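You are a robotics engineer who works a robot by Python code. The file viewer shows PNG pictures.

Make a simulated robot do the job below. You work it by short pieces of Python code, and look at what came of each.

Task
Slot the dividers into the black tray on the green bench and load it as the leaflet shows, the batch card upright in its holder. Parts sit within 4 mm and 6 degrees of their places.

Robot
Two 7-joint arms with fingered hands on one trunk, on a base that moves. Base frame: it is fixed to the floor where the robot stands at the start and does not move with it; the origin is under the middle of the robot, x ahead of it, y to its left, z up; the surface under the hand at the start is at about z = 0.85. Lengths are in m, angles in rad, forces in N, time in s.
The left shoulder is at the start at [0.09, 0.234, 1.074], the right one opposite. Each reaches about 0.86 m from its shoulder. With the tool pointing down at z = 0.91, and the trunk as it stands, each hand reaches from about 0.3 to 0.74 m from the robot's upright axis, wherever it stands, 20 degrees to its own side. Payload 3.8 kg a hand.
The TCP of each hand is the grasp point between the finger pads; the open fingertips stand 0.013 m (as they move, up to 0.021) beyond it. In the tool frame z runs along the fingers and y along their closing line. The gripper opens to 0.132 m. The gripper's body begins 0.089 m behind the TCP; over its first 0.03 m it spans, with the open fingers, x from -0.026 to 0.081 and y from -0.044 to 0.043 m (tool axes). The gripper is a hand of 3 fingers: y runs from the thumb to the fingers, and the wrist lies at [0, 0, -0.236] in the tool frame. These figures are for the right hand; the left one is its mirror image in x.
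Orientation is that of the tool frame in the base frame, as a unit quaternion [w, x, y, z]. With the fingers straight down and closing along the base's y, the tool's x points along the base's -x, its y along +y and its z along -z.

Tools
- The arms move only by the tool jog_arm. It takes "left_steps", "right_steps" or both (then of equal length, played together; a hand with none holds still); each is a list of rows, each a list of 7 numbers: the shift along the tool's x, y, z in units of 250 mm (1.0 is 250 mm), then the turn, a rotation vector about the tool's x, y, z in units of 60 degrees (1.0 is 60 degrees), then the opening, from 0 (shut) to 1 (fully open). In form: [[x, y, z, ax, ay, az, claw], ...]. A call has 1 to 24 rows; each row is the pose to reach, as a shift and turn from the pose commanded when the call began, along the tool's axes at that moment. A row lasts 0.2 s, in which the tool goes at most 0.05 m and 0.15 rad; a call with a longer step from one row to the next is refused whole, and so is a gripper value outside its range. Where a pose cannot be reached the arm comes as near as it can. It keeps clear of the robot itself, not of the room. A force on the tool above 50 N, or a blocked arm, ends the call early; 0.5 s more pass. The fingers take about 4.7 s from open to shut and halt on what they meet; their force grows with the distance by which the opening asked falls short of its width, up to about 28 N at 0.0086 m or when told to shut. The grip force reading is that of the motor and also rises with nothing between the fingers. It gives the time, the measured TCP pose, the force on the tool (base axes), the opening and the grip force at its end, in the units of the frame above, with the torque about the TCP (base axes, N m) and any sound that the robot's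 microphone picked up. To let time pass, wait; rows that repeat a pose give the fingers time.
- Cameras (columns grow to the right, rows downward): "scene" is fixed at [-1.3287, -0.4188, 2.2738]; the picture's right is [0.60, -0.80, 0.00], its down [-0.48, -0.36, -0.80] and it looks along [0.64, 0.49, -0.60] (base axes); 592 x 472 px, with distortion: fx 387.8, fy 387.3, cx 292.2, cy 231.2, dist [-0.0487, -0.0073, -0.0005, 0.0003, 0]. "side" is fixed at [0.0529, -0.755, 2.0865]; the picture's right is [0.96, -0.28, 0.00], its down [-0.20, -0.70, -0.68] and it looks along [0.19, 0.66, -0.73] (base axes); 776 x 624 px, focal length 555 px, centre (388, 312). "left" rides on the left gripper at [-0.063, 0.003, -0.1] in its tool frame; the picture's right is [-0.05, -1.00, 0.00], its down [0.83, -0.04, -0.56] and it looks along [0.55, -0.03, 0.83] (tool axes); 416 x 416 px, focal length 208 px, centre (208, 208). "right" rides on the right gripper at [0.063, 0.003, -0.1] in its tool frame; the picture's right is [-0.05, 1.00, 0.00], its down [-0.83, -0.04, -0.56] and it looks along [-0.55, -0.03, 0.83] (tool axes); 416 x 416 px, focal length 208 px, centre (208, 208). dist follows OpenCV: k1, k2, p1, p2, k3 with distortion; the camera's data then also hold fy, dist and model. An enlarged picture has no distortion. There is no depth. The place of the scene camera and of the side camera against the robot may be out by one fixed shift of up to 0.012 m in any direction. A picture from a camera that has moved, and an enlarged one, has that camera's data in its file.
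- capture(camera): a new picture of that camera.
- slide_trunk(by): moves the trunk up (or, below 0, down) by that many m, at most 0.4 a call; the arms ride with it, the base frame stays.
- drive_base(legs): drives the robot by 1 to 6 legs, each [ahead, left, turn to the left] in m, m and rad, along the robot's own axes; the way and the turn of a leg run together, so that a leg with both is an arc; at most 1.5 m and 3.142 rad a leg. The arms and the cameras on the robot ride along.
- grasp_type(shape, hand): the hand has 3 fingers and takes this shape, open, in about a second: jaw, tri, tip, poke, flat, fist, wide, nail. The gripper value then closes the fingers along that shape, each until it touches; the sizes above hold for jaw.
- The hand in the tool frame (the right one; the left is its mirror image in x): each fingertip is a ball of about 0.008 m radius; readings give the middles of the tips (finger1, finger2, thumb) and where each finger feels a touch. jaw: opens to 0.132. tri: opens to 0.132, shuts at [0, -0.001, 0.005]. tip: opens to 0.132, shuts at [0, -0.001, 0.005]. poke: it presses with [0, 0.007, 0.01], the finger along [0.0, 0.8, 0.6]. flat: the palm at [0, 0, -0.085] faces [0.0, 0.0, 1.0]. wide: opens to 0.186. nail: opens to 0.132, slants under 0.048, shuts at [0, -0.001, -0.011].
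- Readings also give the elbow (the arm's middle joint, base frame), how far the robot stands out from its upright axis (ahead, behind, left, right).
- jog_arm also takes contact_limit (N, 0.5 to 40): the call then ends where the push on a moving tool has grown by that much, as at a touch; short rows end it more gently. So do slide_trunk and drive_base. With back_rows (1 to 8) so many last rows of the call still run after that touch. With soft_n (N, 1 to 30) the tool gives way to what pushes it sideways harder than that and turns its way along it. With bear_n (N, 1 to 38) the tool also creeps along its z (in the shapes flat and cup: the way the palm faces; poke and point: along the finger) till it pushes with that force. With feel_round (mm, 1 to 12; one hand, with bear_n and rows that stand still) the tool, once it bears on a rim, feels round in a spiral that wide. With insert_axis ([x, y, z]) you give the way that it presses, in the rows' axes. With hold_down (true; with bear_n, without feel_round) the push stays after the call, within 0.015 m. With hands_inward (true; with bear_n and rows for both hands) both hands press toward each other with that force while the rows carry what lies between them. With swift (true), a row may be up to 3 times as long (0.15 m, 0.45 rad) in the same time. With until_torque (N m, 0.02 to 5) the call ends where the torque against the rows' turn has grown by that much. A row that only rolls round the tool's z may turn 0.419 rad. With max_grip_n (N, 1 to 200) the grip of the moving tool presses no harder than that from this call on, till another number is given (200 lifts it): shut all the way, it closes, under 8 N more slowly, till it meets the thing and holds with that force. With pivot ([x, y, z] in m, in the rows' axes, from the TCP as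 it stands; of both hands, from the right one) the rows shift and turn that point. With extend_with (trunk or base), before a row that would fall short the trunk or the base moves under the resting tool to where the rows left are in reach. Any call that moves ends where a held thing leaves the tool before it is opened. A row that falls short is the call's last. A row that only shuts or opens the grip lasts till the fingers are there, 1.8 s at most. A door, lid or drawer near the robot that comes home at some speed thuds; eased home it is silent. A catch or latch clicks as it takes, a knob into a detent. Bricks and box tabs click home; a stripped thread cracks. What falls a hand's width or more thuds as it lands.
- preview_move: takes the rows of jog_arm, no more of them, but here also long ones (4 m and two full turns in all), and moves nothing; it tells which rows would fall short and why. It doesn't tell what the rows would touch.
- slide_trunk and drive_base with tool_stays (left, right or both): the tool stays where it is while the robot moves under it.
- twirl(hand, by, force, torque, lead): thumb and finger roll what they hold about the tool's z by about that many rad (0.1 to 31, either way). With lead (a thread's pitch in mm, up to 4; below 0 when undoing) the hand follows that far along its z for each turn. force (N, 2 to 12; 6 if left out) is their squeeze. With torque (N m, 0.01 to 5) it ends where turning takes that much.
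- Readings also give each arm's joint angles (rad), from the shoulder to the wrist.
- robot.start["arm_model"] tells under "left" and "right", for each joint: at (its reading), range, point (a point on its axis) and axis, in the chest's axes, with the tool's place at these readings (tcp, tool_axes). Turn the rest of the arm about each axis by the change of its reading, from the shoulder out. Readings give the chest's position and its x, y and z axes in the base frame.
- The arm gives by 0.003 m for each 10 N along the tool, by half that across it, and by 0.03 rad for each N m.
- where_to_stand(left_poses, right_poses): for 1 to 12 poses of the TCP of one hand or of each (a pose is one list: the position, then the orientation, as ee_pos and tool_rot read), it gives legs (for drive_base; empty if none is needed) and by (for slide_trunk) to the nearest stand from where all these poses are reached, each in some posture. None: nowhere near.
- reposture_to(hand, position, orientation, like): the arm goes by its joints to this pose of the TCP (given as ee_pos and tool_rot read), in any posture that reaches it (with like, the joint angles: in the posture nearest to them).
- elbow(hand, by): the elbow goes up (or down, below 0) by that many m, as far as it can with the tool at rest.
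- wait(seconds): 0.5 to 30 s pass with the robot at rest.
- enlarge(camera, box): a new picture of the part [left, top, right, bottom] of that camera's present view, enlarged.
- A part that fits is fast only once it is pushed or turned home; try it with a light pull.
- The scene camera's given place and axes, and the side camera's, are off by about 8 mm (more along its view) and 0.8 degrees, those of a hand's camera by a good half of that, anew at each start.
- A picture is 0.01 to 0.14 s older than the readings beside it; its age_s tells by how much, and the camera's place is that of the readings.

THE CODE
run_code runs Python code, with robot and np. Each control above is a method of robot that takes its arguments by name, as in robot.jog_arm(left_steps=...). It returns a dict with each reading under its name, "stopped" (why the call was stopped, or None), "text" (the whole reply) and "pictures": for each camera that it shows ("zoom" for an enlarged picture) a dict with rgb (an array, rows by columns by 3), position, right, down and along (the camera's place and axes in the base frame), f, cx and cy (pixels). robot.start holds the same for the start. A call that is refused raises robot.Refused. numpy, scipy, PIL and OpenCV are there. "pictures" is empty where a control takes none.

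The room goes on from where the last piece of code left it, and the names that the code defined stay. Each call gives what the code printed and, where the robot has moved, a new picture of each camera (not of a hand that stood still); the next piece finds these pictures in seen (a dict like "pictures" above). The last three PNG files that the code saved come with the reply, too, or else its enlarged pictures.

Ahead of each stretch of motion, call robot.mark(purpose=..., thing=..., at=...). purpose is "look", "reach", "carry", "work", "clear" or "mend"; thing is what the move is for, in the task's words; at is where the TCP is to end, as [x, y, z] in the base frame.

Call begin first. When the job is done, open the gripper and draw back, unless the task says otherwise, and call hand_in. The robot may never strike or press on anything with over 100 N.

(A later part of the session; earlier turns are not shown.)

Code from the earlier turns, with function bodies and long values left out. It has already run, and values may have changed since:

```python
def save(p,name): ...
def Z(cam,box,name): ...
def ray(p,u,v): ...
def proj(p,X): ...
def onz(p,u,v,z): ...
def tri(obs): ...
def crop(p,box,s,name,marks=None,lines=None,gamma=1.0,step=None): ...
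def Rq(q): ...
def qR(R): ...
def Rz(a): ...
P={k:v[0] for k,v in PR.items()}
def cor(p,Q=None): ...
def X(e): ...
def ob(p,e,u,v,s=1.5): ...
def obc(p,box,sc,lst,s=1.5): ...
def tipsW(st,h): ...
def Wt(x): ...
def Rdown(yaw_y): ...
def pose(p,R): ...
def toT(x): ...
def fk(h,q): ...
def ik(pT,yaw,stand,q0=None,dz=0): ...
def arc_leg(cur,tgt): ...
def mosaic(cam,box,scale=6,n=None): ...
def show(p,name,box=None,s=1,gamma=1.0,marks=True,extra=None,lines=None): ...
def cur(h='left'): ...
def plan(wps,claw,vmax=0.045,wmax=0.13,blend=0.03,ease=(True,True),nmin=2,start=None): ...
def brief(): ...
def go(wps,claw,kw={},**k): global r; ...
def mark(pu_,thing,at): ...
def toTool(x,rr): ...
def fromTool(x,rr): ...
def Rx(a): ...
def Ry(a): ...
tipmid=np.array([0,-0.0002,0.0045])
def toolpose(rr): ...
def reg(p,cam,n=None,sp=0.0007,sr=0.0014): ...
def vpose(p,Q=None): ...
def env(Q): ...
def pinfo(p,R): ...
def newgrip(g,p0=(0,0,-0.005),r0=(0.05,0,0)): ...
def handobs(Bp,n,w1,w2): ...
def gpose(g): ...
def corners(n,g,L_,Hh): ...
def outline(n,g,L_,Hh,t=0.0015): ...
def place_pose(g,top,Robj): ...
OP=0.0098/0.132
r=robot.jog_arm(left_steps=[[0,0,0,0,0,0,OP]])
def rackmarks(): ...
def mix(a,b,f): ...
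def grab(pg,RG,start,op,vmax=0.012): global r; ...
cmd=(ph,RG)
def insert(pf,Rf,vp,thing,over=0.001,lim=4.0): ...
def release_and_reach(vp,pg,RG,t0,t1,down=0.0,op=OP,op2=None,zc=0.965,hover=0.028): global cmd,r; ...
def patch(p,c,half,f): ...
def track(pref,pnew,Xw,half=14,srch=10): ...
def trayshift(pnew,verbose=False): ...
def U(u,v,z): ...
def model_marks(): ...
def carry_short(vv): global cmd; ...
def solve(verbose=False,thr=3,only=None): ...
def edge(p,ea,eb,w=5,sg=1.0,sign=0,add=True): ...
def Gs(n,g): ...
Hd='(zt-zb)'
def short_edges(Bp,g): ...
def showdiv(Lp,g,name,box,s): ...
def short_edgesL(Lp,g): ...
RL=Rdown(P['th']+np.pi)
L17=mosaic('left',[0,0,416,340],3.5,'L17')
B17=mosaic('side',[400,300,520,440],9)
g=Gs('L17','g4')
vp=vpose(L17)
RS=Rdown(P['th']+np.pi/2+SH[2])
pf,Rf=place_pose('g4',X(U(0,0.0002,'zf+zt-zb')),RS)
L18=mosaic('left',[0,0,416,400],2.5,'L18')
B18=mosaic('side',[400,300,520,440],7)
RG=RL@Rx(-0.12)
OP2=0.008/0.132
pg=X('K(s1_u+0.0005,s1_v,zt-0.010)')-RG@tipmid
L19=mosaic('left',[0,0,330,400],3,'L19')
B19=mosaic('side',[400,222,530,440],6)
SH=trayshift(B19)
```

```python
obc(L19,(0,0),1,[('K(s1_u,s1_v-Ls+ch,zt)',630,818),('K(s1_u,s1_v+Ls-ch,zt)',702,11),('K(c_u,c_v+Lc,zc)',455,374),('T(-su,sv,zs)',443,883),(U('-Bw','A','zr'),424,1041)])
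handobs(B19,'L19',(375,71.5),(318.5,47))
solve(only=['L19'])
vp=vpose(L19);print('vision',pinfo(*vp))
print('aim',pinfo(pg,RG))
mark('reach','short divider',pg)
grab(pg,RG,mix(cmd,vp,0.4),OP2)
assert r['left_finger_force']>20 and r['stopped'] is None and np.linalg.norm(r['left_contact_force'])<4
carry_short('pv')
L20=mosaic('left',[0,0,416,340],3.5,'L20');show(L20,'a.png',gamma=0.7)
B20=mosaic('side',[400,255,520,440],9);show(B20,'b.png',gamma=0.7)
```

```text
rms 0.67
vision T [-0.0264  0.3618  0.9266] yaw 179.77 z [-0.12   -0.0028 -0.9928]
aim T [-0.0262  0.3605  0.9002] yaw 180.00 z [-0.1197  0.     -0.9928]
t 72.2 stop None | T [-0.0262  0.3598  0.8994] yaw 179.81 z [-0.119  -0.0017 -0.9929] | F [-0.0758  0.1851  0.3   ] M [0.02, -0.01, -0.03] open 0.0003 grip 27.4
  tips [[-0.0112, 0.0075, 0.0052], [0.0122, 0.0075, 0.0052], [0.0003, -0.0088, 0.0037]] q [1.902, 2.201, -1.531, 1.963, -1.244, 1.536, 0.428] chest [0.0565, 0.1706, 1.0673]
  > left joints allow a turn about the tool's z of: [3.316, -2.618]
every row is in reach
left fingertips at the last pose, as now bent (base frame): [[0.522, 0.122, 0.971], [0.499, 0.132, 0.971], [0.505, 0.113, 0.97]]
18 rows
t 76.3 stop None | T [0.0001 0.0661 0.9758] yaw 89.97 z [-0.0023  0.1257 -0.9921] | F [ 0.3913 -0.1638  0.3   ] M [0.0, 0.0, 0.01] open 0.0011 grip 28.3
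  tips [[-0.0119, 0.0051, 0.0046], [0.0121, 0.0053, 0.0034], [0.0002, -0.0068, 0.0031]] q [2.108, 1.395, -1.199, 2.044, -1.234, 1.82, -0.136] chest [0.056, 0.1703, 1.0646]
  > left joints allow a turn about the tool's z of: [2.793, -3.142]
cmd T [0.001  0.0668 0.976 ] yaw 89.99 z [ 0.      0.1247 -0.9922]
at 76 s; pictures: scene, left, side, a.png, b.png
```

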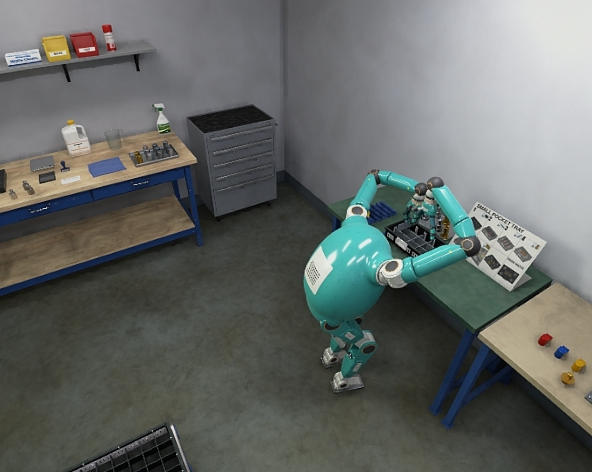

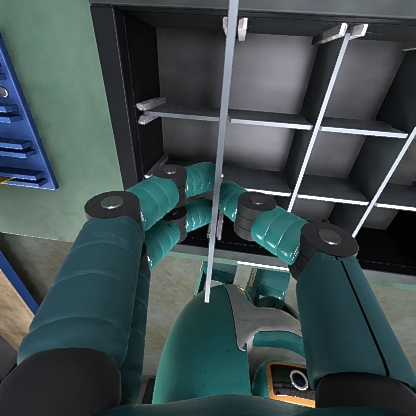

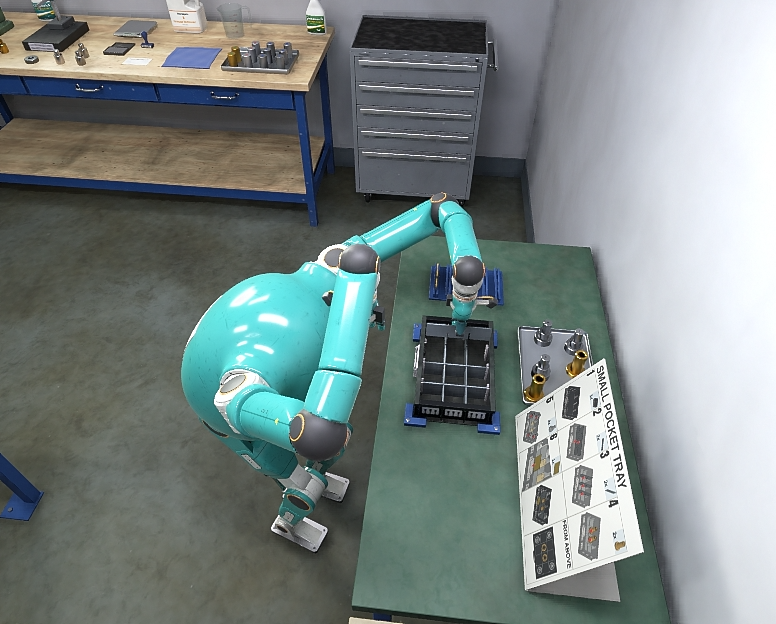

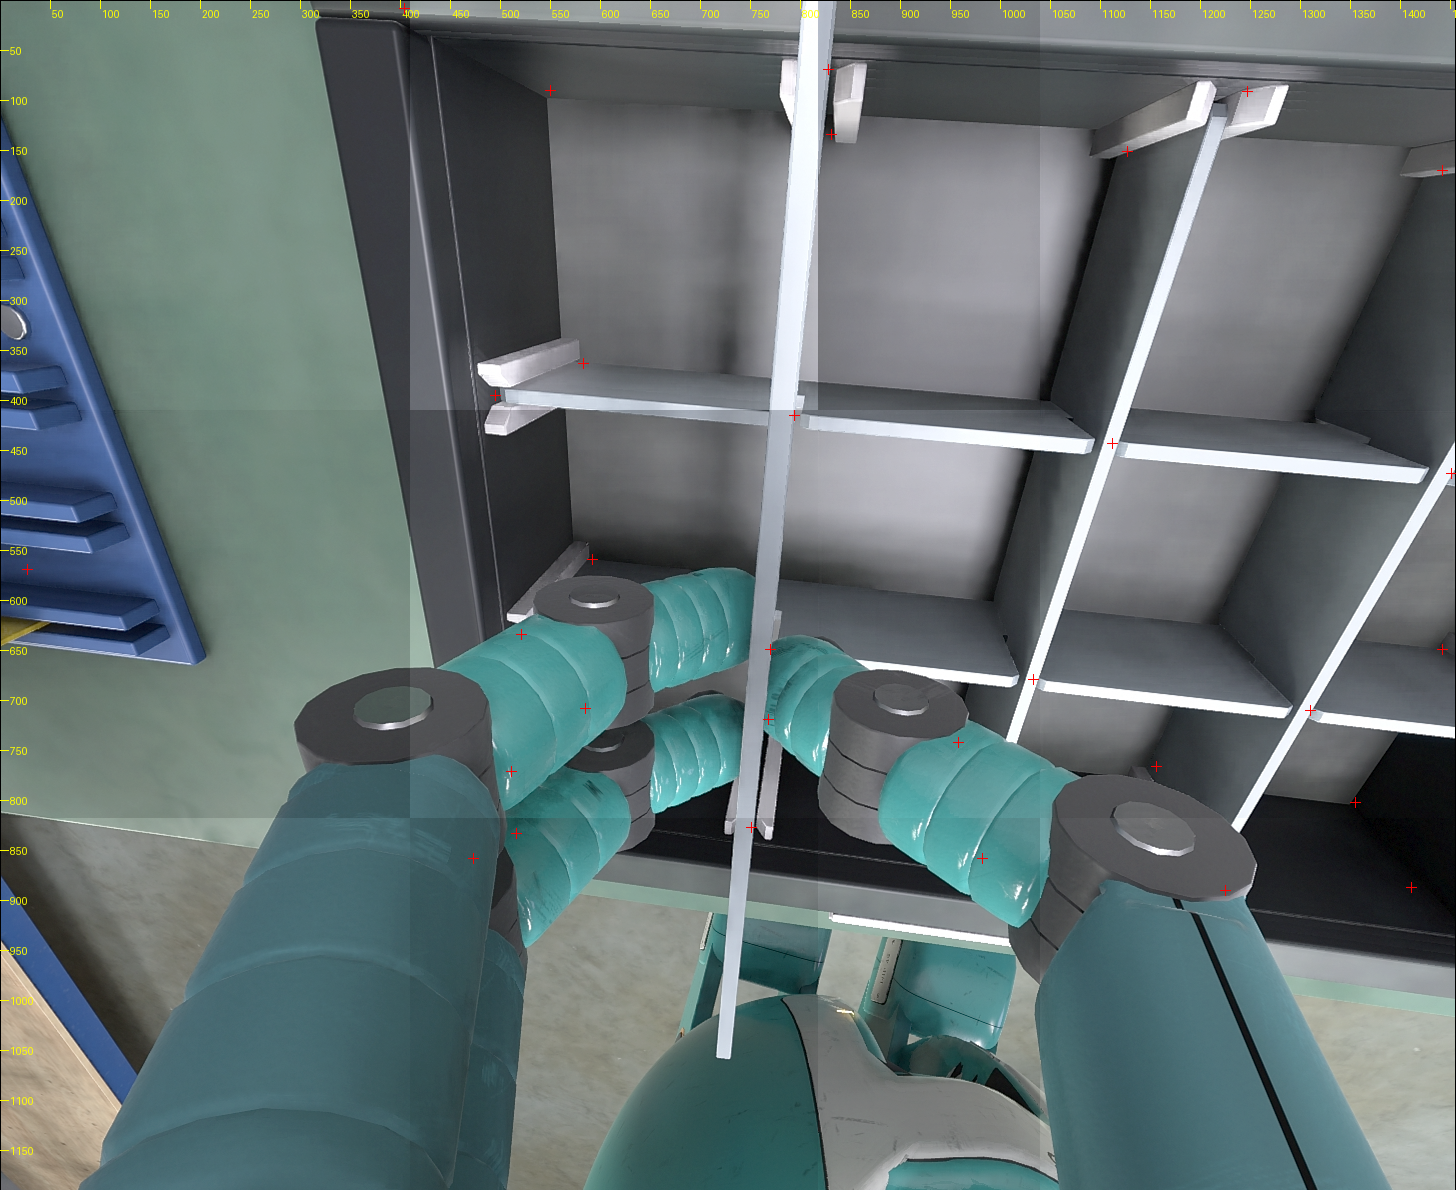

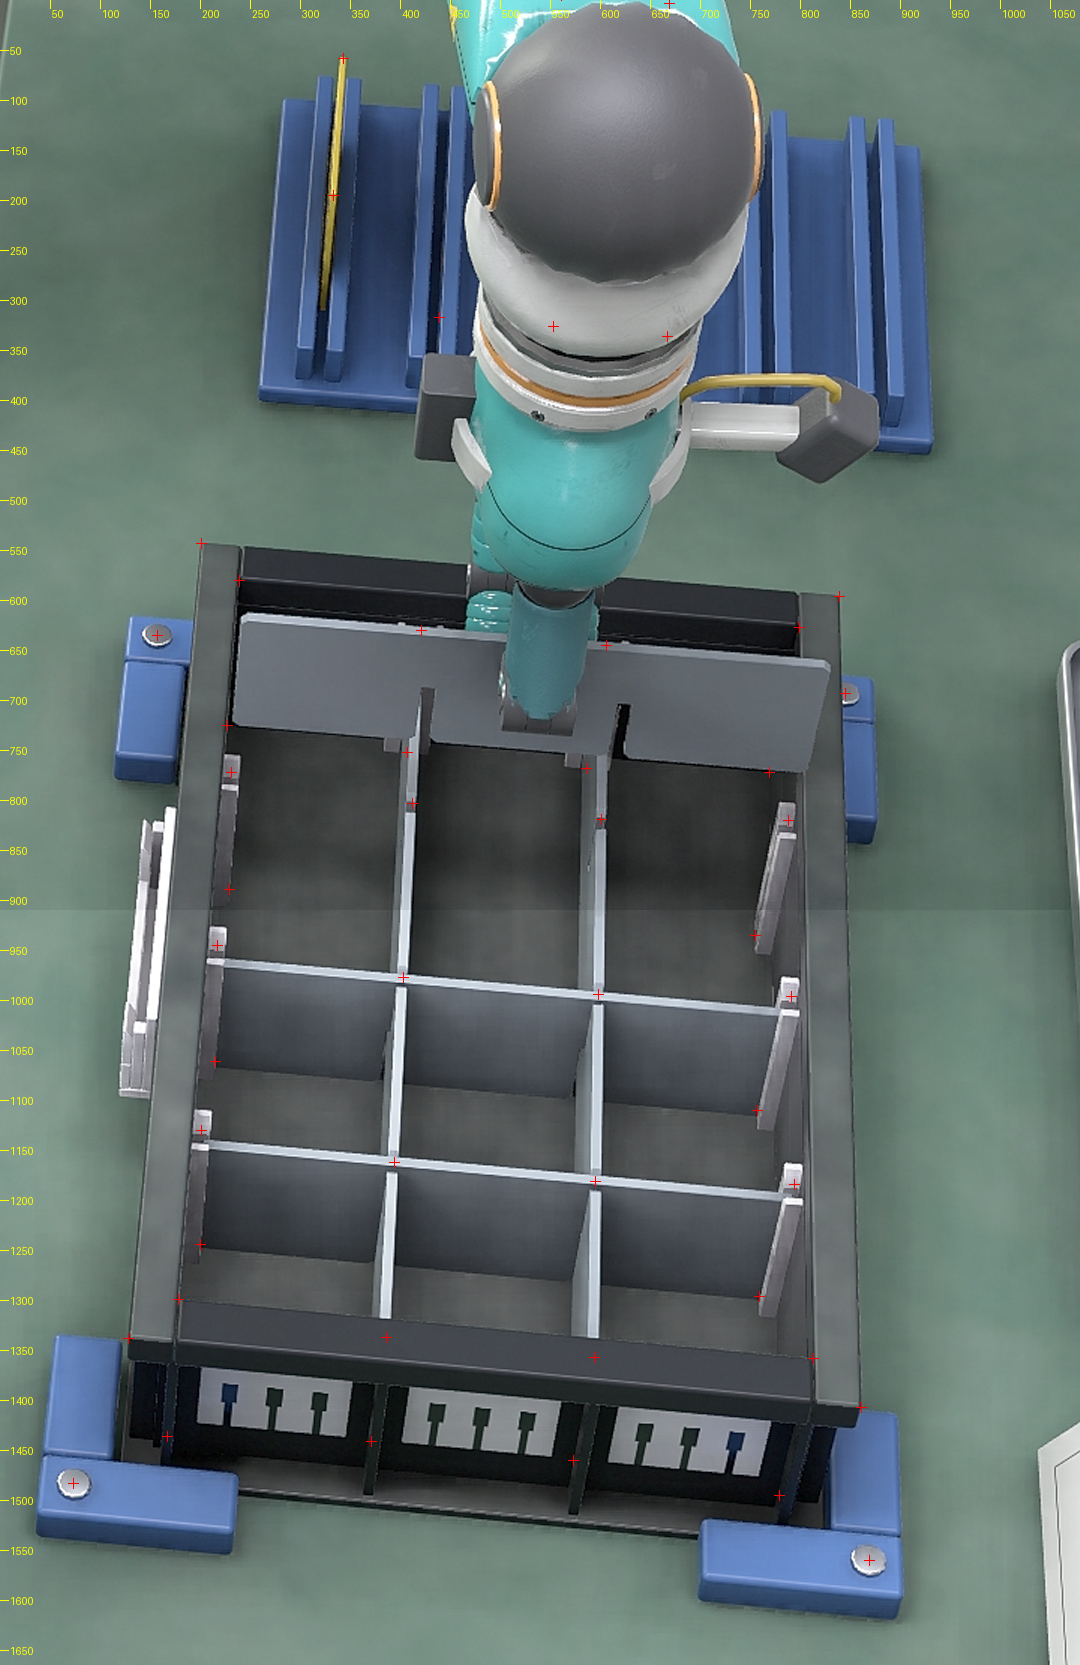

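```python
newgrip('g5',(0,0.0008,-0.0075),(0.10,0,0));g=Gs('L20','g5')
obc(L20,(0,0),1,[(g('Ls-ch',0,0),723.5,1058),(U('bi','ai','zf'),548,98),(U('-bi','-ai','zf'),1353,805),(U('bi-rd','pv','zf'),827,141),(U('bi-rd/2','pv','zrib'),823,79),(U('bi-rd/2',0,'zrib'),1241,100),(U('pu','ai-rd/2','zrib'),491,397),(U('-bi+rd/2','pv','zrib'),749,832),(U('bi','ai','zr'),405,18)])
obc(B20,(0,0),1,[(g('Ls',-.0015,0),241.5,619),(g('-Ls',-.0015,0),831,667),(g('Ls',-.0015,Hd),232,726),(g('-Ls',-.0015,Hd),806,773)],2)
solve(False,only=['L20','g5'])
short_edges(B20,g);short_edgesL(L20,g)
solve(True,only=['L20','g5'])
vp=vpose(L20);print(pinfo(*vp));corners('L20','g5','Ls','zt-zb')
RS=Rdown(P['th']+np.pi/2+SH[2])
pf,Rf=place_pose('g5',X(U(0,'pv+0.0002','zf+zt-zb')),RS);print('final',pinfo(pf,Rf),toT(X(U(0,'pv',0))))
showdiv(L20,g,'a.png',(700,0,900,560),2)
```

```text
rms 0.76
  edge G("L20","g5",Ls,-0.0015,0.004) [1.5 0.7] inl 1.0
  edge G("L20","g5",-Ls,-0.0015,0.004) [-0.8 -0.8] inl 1.0
  edge G("L20","g5",0.08,-0.0015,(zt-zb)) [-0.8 -0.7] inl 1.0
  edge G("L20","g5",-0.08,-0.0015,(zt-zb)) [-0.2  0.1] inl 1.0
  edge G("L20","g5",0.08,0.0015,0) [-0.4 -0.1] inl 0.92
  edge G("L20","g5",-0.08,0.0015,0) [-0.6 -0.4] inl 1.0
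  edge G("L20","g5",-0.078,0.0015,0) [2.5 2. ] inl 0.21
  edge G("L20","g5",0.015,0.0015,0) [-2.9 -0.2] inl 0.84
  edge G("L20","g5",-0.08,-0.0015,(zt-zb)) [-4.3 -1.6] inl 0.8
rms 0.67
L20_p0=0.0006(0.3); L20_r0=-0.0007(1.3); L20_p1=-0.0008(0.3); L20_r1=-0.0013(1.3); L20_p2=0.0001(0.3); L20_r2=-0.0002(0.9); g5_p0=-0.0002(0.2); g5_r0=0.0987(4.3); g5_p1=0.0008(0.1); g5_r1=0.0017(3.3); g5_p2=-0.0079(0.3); g5_r2=-0.0028(1.9)
T [0.0015 0.0652 0.9751] yaw 90.06 z [-0.0003  0.127  -0.9919]
corner -1 0 [0.088  0.0653 0.9829]
corner -1 1 [0.0879 0.0667 0.9335]
corner 1 0 [-0.0846  0.0646  0.9831]
corner 1 1 [-0.0847  0.066   0.9338]
final T [0.0008 0.067  0.8938] yaw 89.84 z [ 0.0019  0.0985 -0.9951] [0.001  0.0668 0.    ]
at 76 s; pictures: a.png
```

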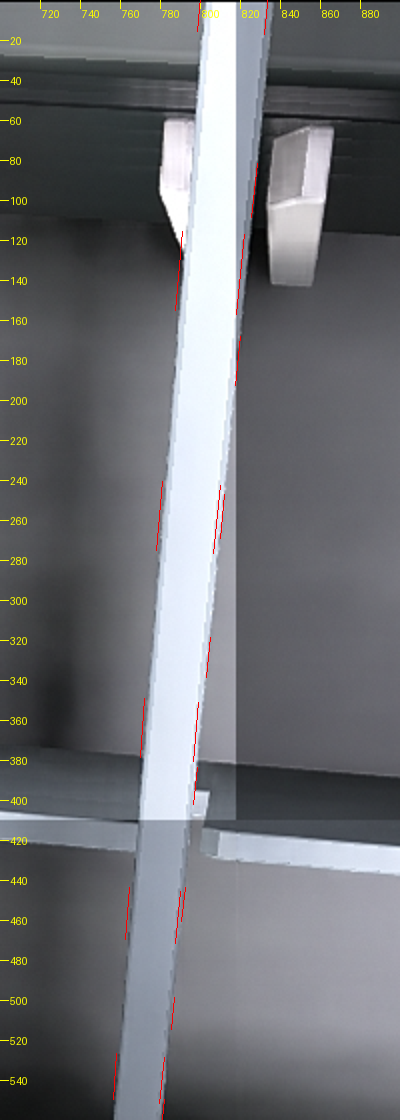

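```python
insert(pf,Rf@Rx(-0.004),mix(cmd,vp,0.7),'short divider',over=0.0015,lim=7)
L21=mosaic('left',[0,0,416,400],2.5,'L21');show(L21,'a.png',gamma=0.7)
B21=mosaic('side',[400,300,620,440],7);show(B21,'b.png',gamma=0.7,extra=[X(f'W({n}_x,{n}_y,{"zbr" if n[0]=="b" else "zst"})') for n in ['b1','b2','t1','t2','t3','t4']])
C21=mosaic('scene',[405,195,475,250],16);show(C21,'c.png',gamma=0.8,extra=[X(f'W({n}_x,{n}_y,{"zbr" if n[0]=="b" else "zst"})') for n in ['b1','b2','t1','t2','t3','t4']])
```

```text
18 rows
t 80.1 stop None | T [0.0002 0.0648 0.893 ] yaw 89.79 z [ 0.0068  0.101  -0.9949] | F [-0.2912  1.5017  3.6   ] M [-0.01, -0.01, -0.01] open 0.0011 grip 28.4
  tips [[-0.0119, 0.0051, 0.0046], [0.0121, 0.0053, 0.0034], [0.0002, -0.0068, 0.0031]] q [1.941, 1.407, -1.26, 2.14, -1.396, 1.637, -0.126] chest [0.056, 0.1704, 1.0681]
  > left joints allow a turn about the tool's z of: [2.793, -3.142]
at 80 s; pictures: scene, left, side, a.png, b.png, c.png
```

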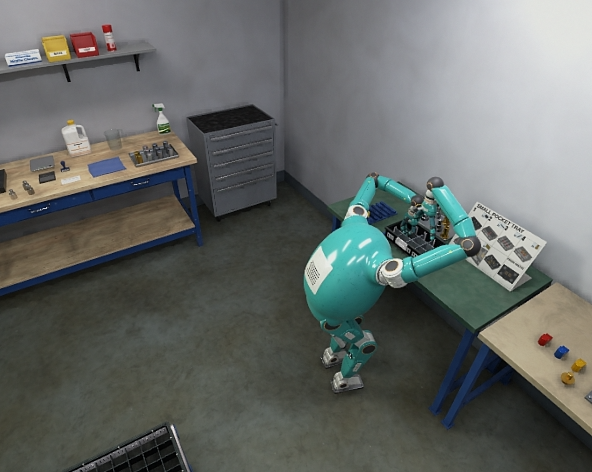

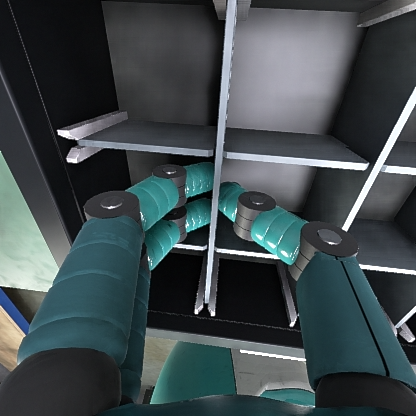

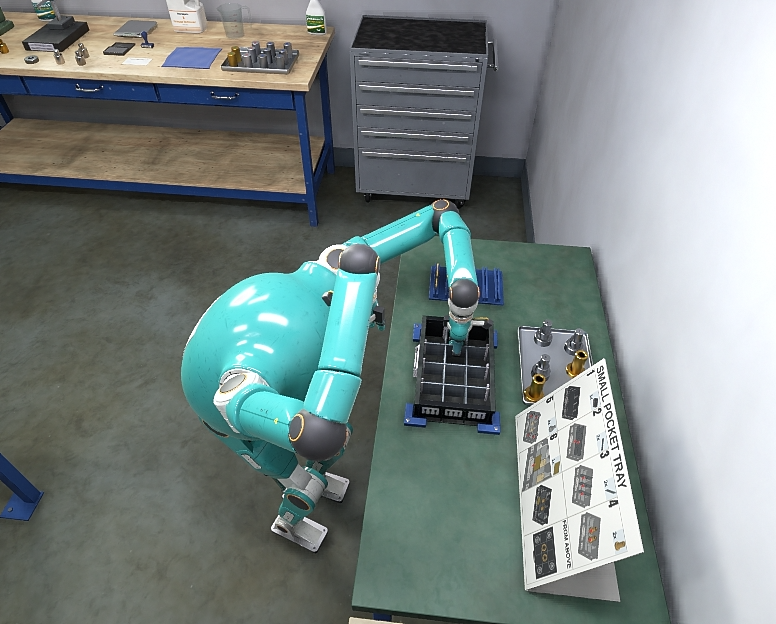

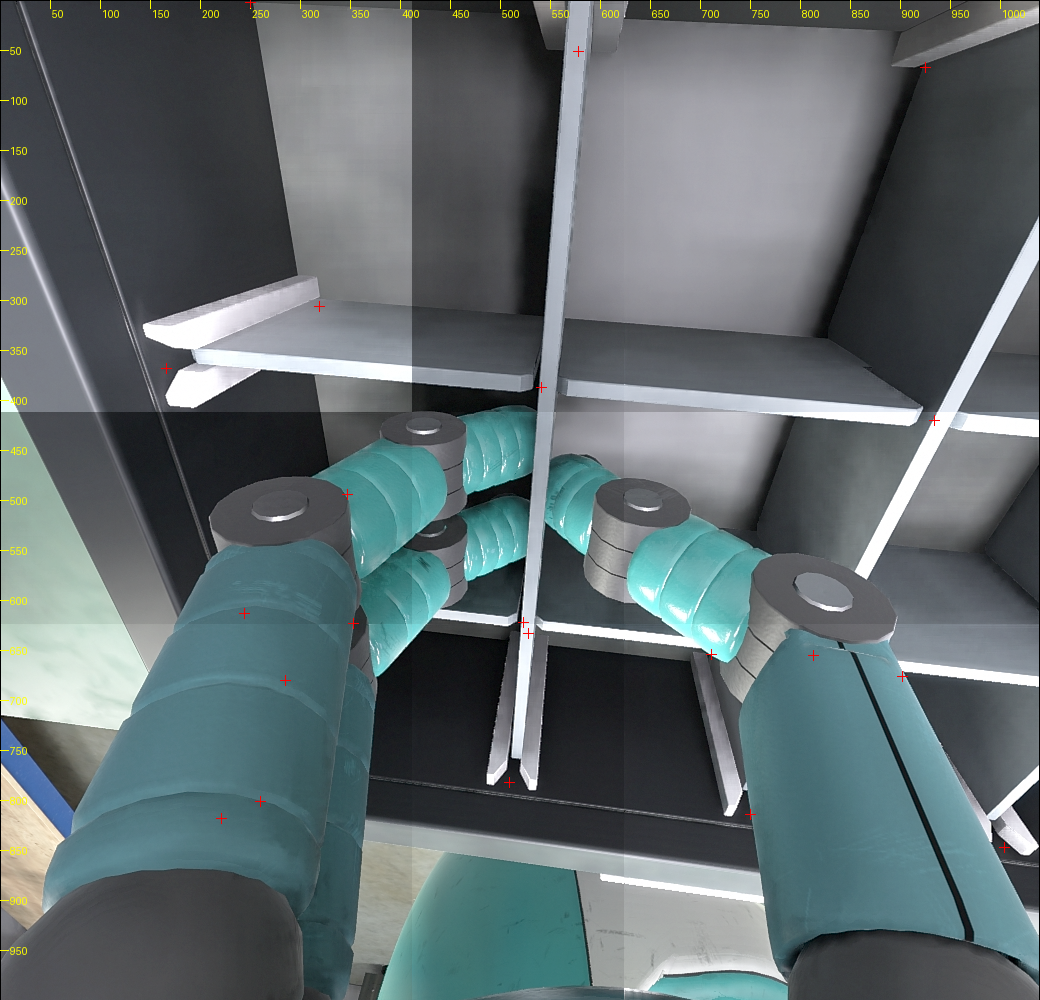

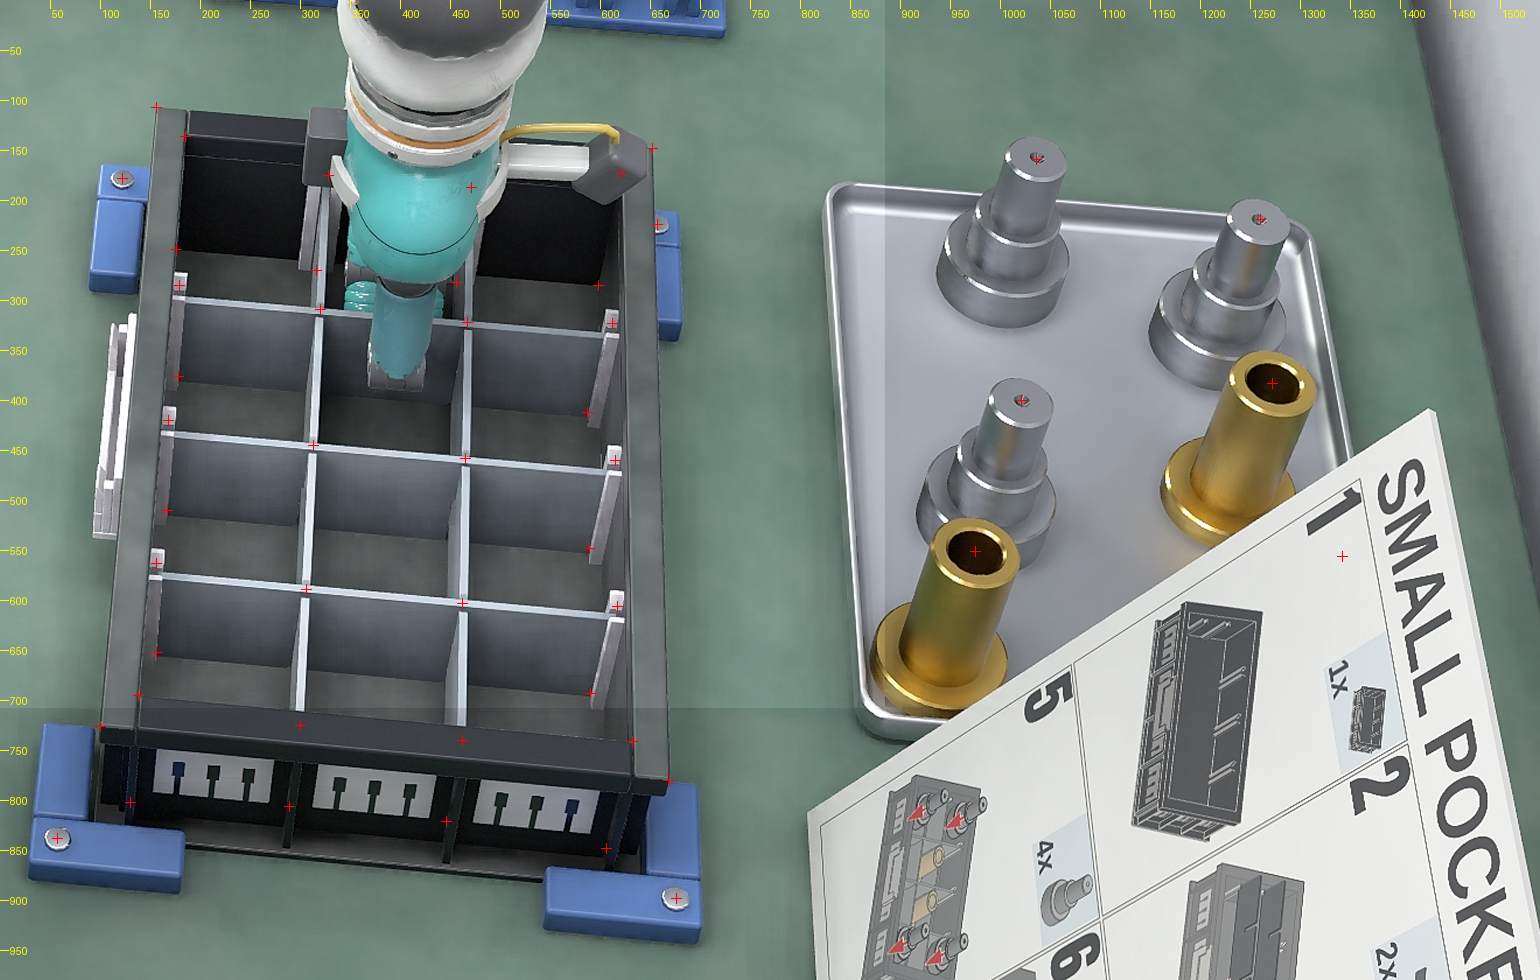

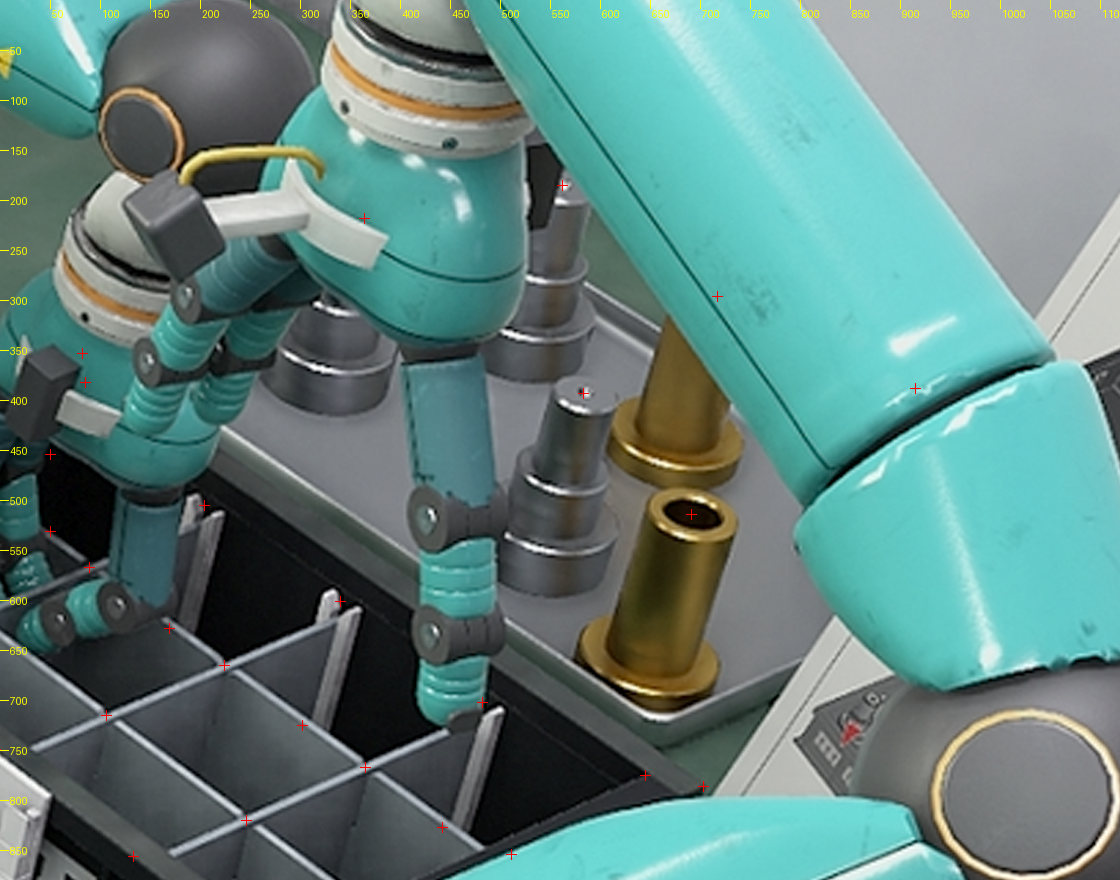

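```python
def circ(c,rad,R=np.eye(3),n=48):
    a=np.linspace(0,2*np.pi,n+1);return np.array(c)+np.stack([np.cos(a)*rad,np.sin(a)*rad,0*a],1)@R.T
def dash(c): return [c[i:i+2] for i in range(0,len(c)-1,2)]
BR=[(0,0.016),(0.068,0.0255),(0.077,0.0255)];STL=[(0,0.012),(0.034,0.0175),(0.06,0.026),(0.079,0.026)]
def partlines(top,kind,R=np.diag([1.,-1,-1])):
    L=[]
    for dz,rad in kind: L+=dash(circ(np.array(top)+R[:,2]*dz,rad,R))
    return L
def ptop(n): return X(f'W({n}_x,{n}_y,{"zbr" if n[0]=="b" else "zst"})')
LN=sum([partlines(ptop(n),BR if n[0]=='b' else STL) for n in ['b1','b2','t1','t2','t3']],[])
show(B21,'a.png',box=(850,120,1360,750),s=2.2,marks=False,lines=LN)
show(C21,'b.png',box=(400,300,800,750),s=2.5,marks=False,lines=LN)
for n in ['b1','b2','t1','t2','t3','t4']: print(n,toT(ptop(n)))
SH=trayshift(B21)
RB=RL@Rx(-0.04);axb=np.array([0,0.0013,0.0045])
pg=ptop('b1')-[0,0,0.014]-RB@axb
s=(pf-[0,0,0.001],Rf)
rows=plan([([s[0][0],s[0][1],0.975],s[1]),([pg[0],pg[1],0.975],RB),(pg,RB),(pg+[0,0,0.095],RB)],0.3,start=s,vmax=0.05,wmax=0.15,blend=0.001,ease=(False,False))
print(robot.preview_move(left_steps=rows)['text'])
```

```text
b1 [ 0.2132 -0.0435  0.9279]
b2 [0.3316 0.0488 0.9279]
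t1 [0.2354 0.0279 0.93  ]
t2 [0.2517 0.1533 0.93  ]
t3 [0.3366 0.131  0.93  ]
t4 [ 0.3456 -0.0324  0.93  ]
tray shift [ 0.001  -0.0011 -0.0001] n 9 res 0.33652436116273376
every row is in reach
left fingertips at the last pose, as now bent (base frame): [[0.662, -0.049, 1.009], [0.653, -0.071, 1.008], [0.669, -0.065, 1.009]]
at 80 s; pictures: scene, side, a.png, b.png
```

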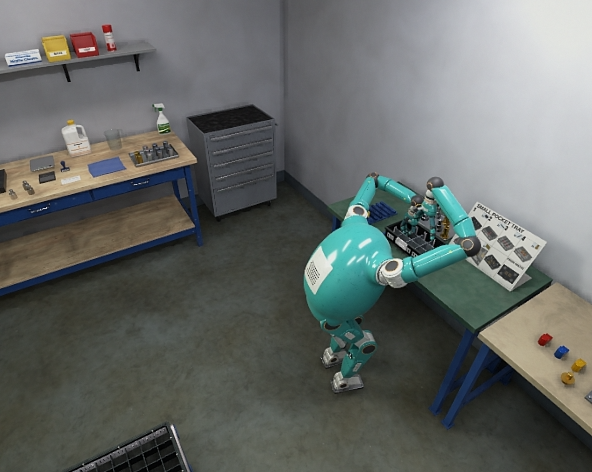

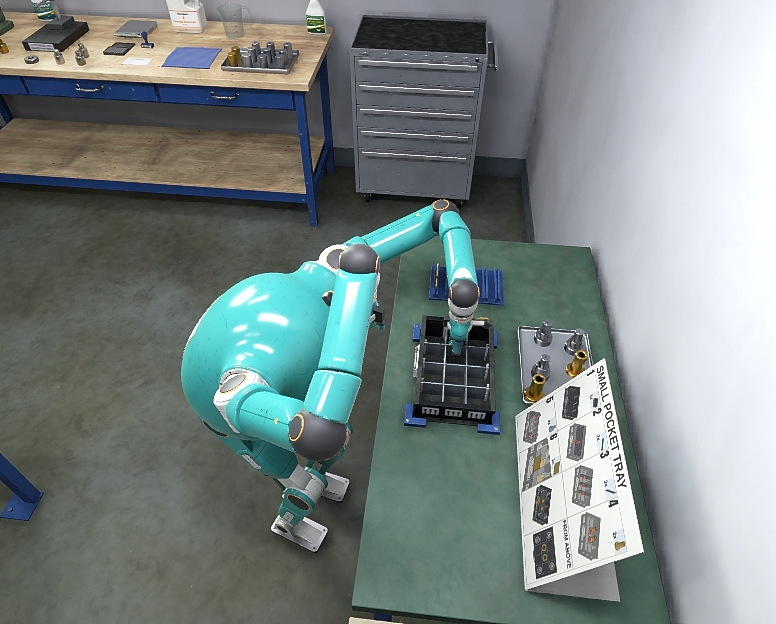

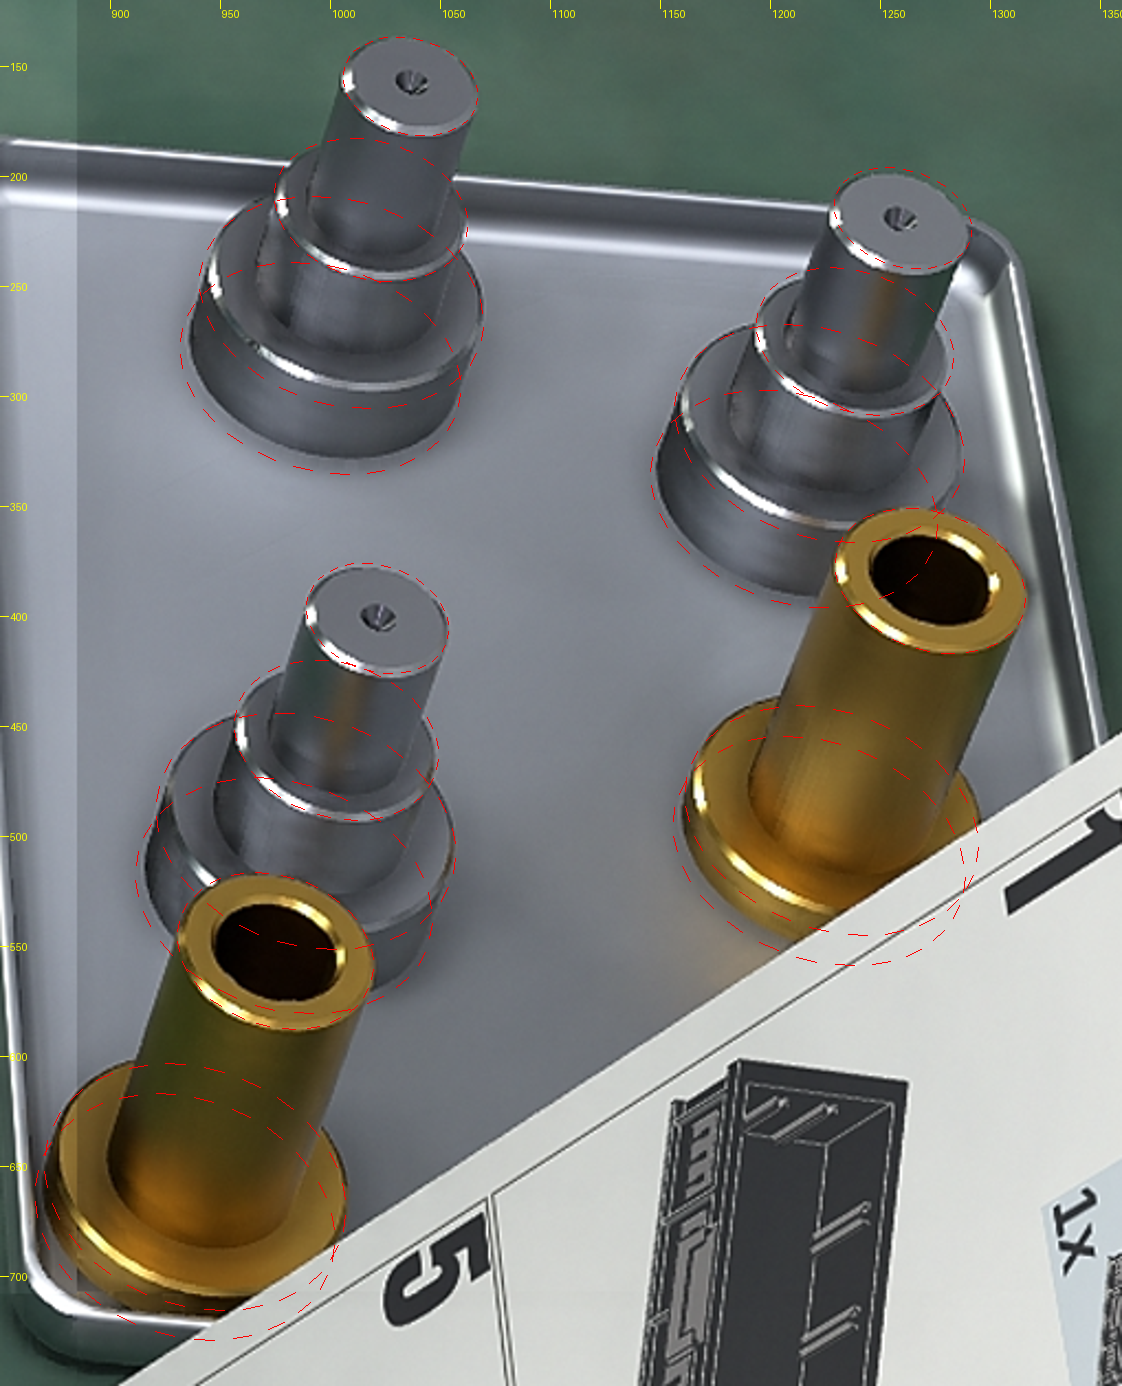

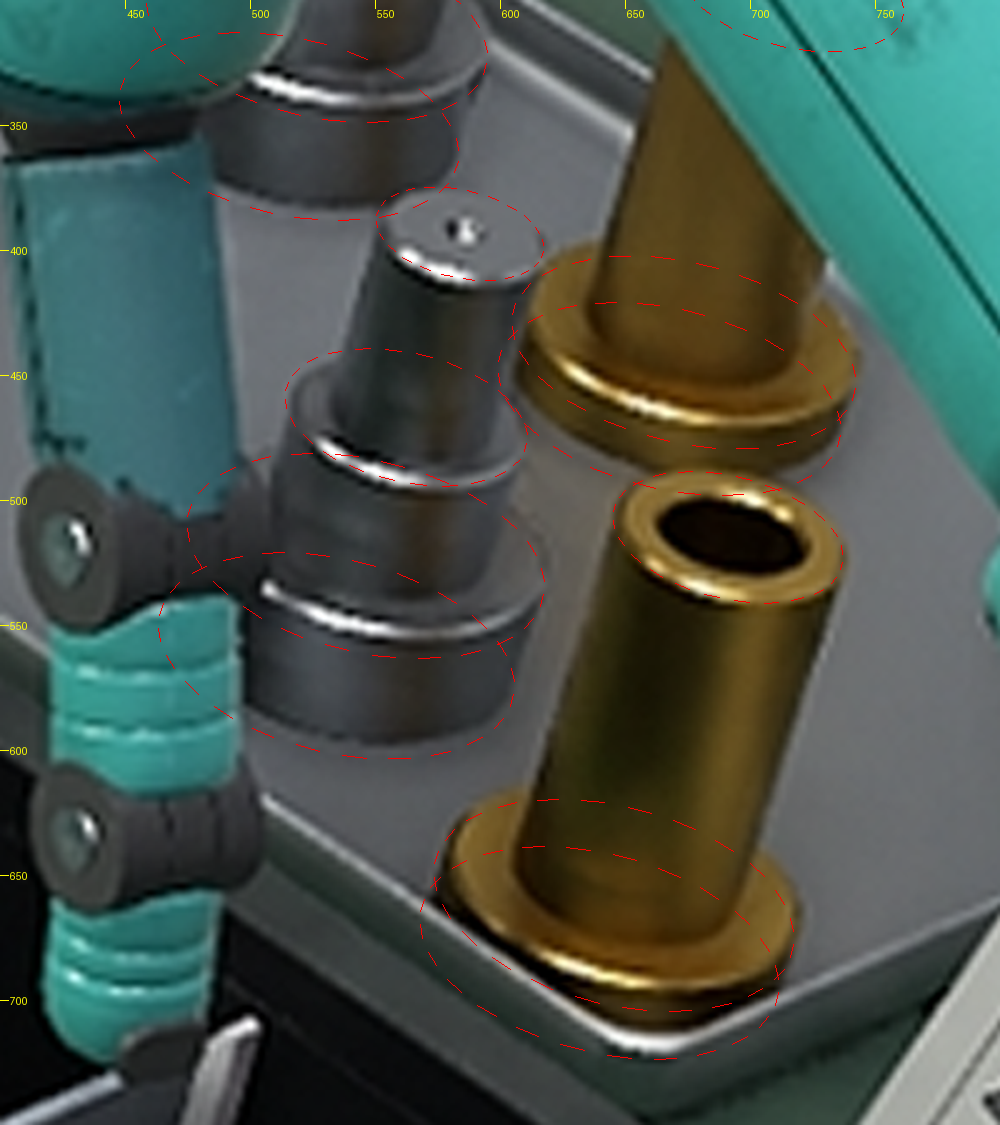

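```python
BR=[(0,0.016),(0.065,0.025),(0.076,0.025)];STL=[(0,0.012),(0.034,0.0172),(0.057,0.025),(0.078,0.025)]
OPB=0.044/0.132
release_and_reach(s,pg,RB,'short divider','brass bush',op=OP,op2=OPB,zc=0.98,hover=0.033)
def allparts(names): return sum([partlines(ptop(n),(BR if n[0]=='b' else STL)[:1]) for n in names],[])
L22=mosaic('left',[0,0,416,400],3,'L22');show(L22,'a.png',gamma=0.7,lines=allparts(['b1','b2','t1','t4']),extra=[ptop(n) for n in ['b1','b2','t1','t4']]);print(pinfo(*vpose(L22)))
B22=mosaic('side',[400,280,620,440],6);show(B22,'b.png',gamma=0.7);SH=trayshift(B22)
```

```text
t 81.8 stop None | T [0.0001 0.0648 0.8929] yaw 89.77 z [ 0.0064  0.103  -0.9947] | F [-0.7281  0.4581  0.1   ] M [0.0, -0.01, 0.02] open 0.0105 grip 0.2
  tips [[-0.012, 0.0119, 0.0045], [0.0119, 0.0121, 0.0055], [-0.0001, -0.0126, 0.0049]] q [1.941, 1.407, -1.26, 2.14, -1.396, 1.637, -0.126] chest [0.0561, 0.1703, 1.0681]
  > left joints allow a turn about the tool's z of: [2.793, -3.142]
16 rows
t 85.5 stop None | T [ 0.2167 -0.0448  0.9507] yaw 179.7 z [-0.0421  0.0019 -0.9991] | F [ 0.2397  0.2063 -0.1   ] M [-0.03, 0.0, -0.04] open 0.0437 grip 0.0
  tips [[-0.0125, 0.0303, 0.0045], [0.0122, 0.0305, 0.0049], [0.001, -0.0311, 0.0034]] q [2.157, 0.757, -1.36, 0.738, -1.421, 1.752, 0.733] chest [0.0562, 0.1703, 1.0682]
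  > left joints allow a turn about the tool's z of: [3.665, -2.269]
cmd T [ 0.2147 -0.0435  0.9513] yaw 180.00 z [-0.04    0.     -0.9992]
T [ 0.216  -0.0449  0.9532] yaw 179.81 z [-0.0437  0.0051 -0.999 ]
tray shift [ 0.001  -0.0011 -0.0001] n 8 res 0.29247702035605316
at 85 s; pictures: scene, left, side, a.png, b.png
```

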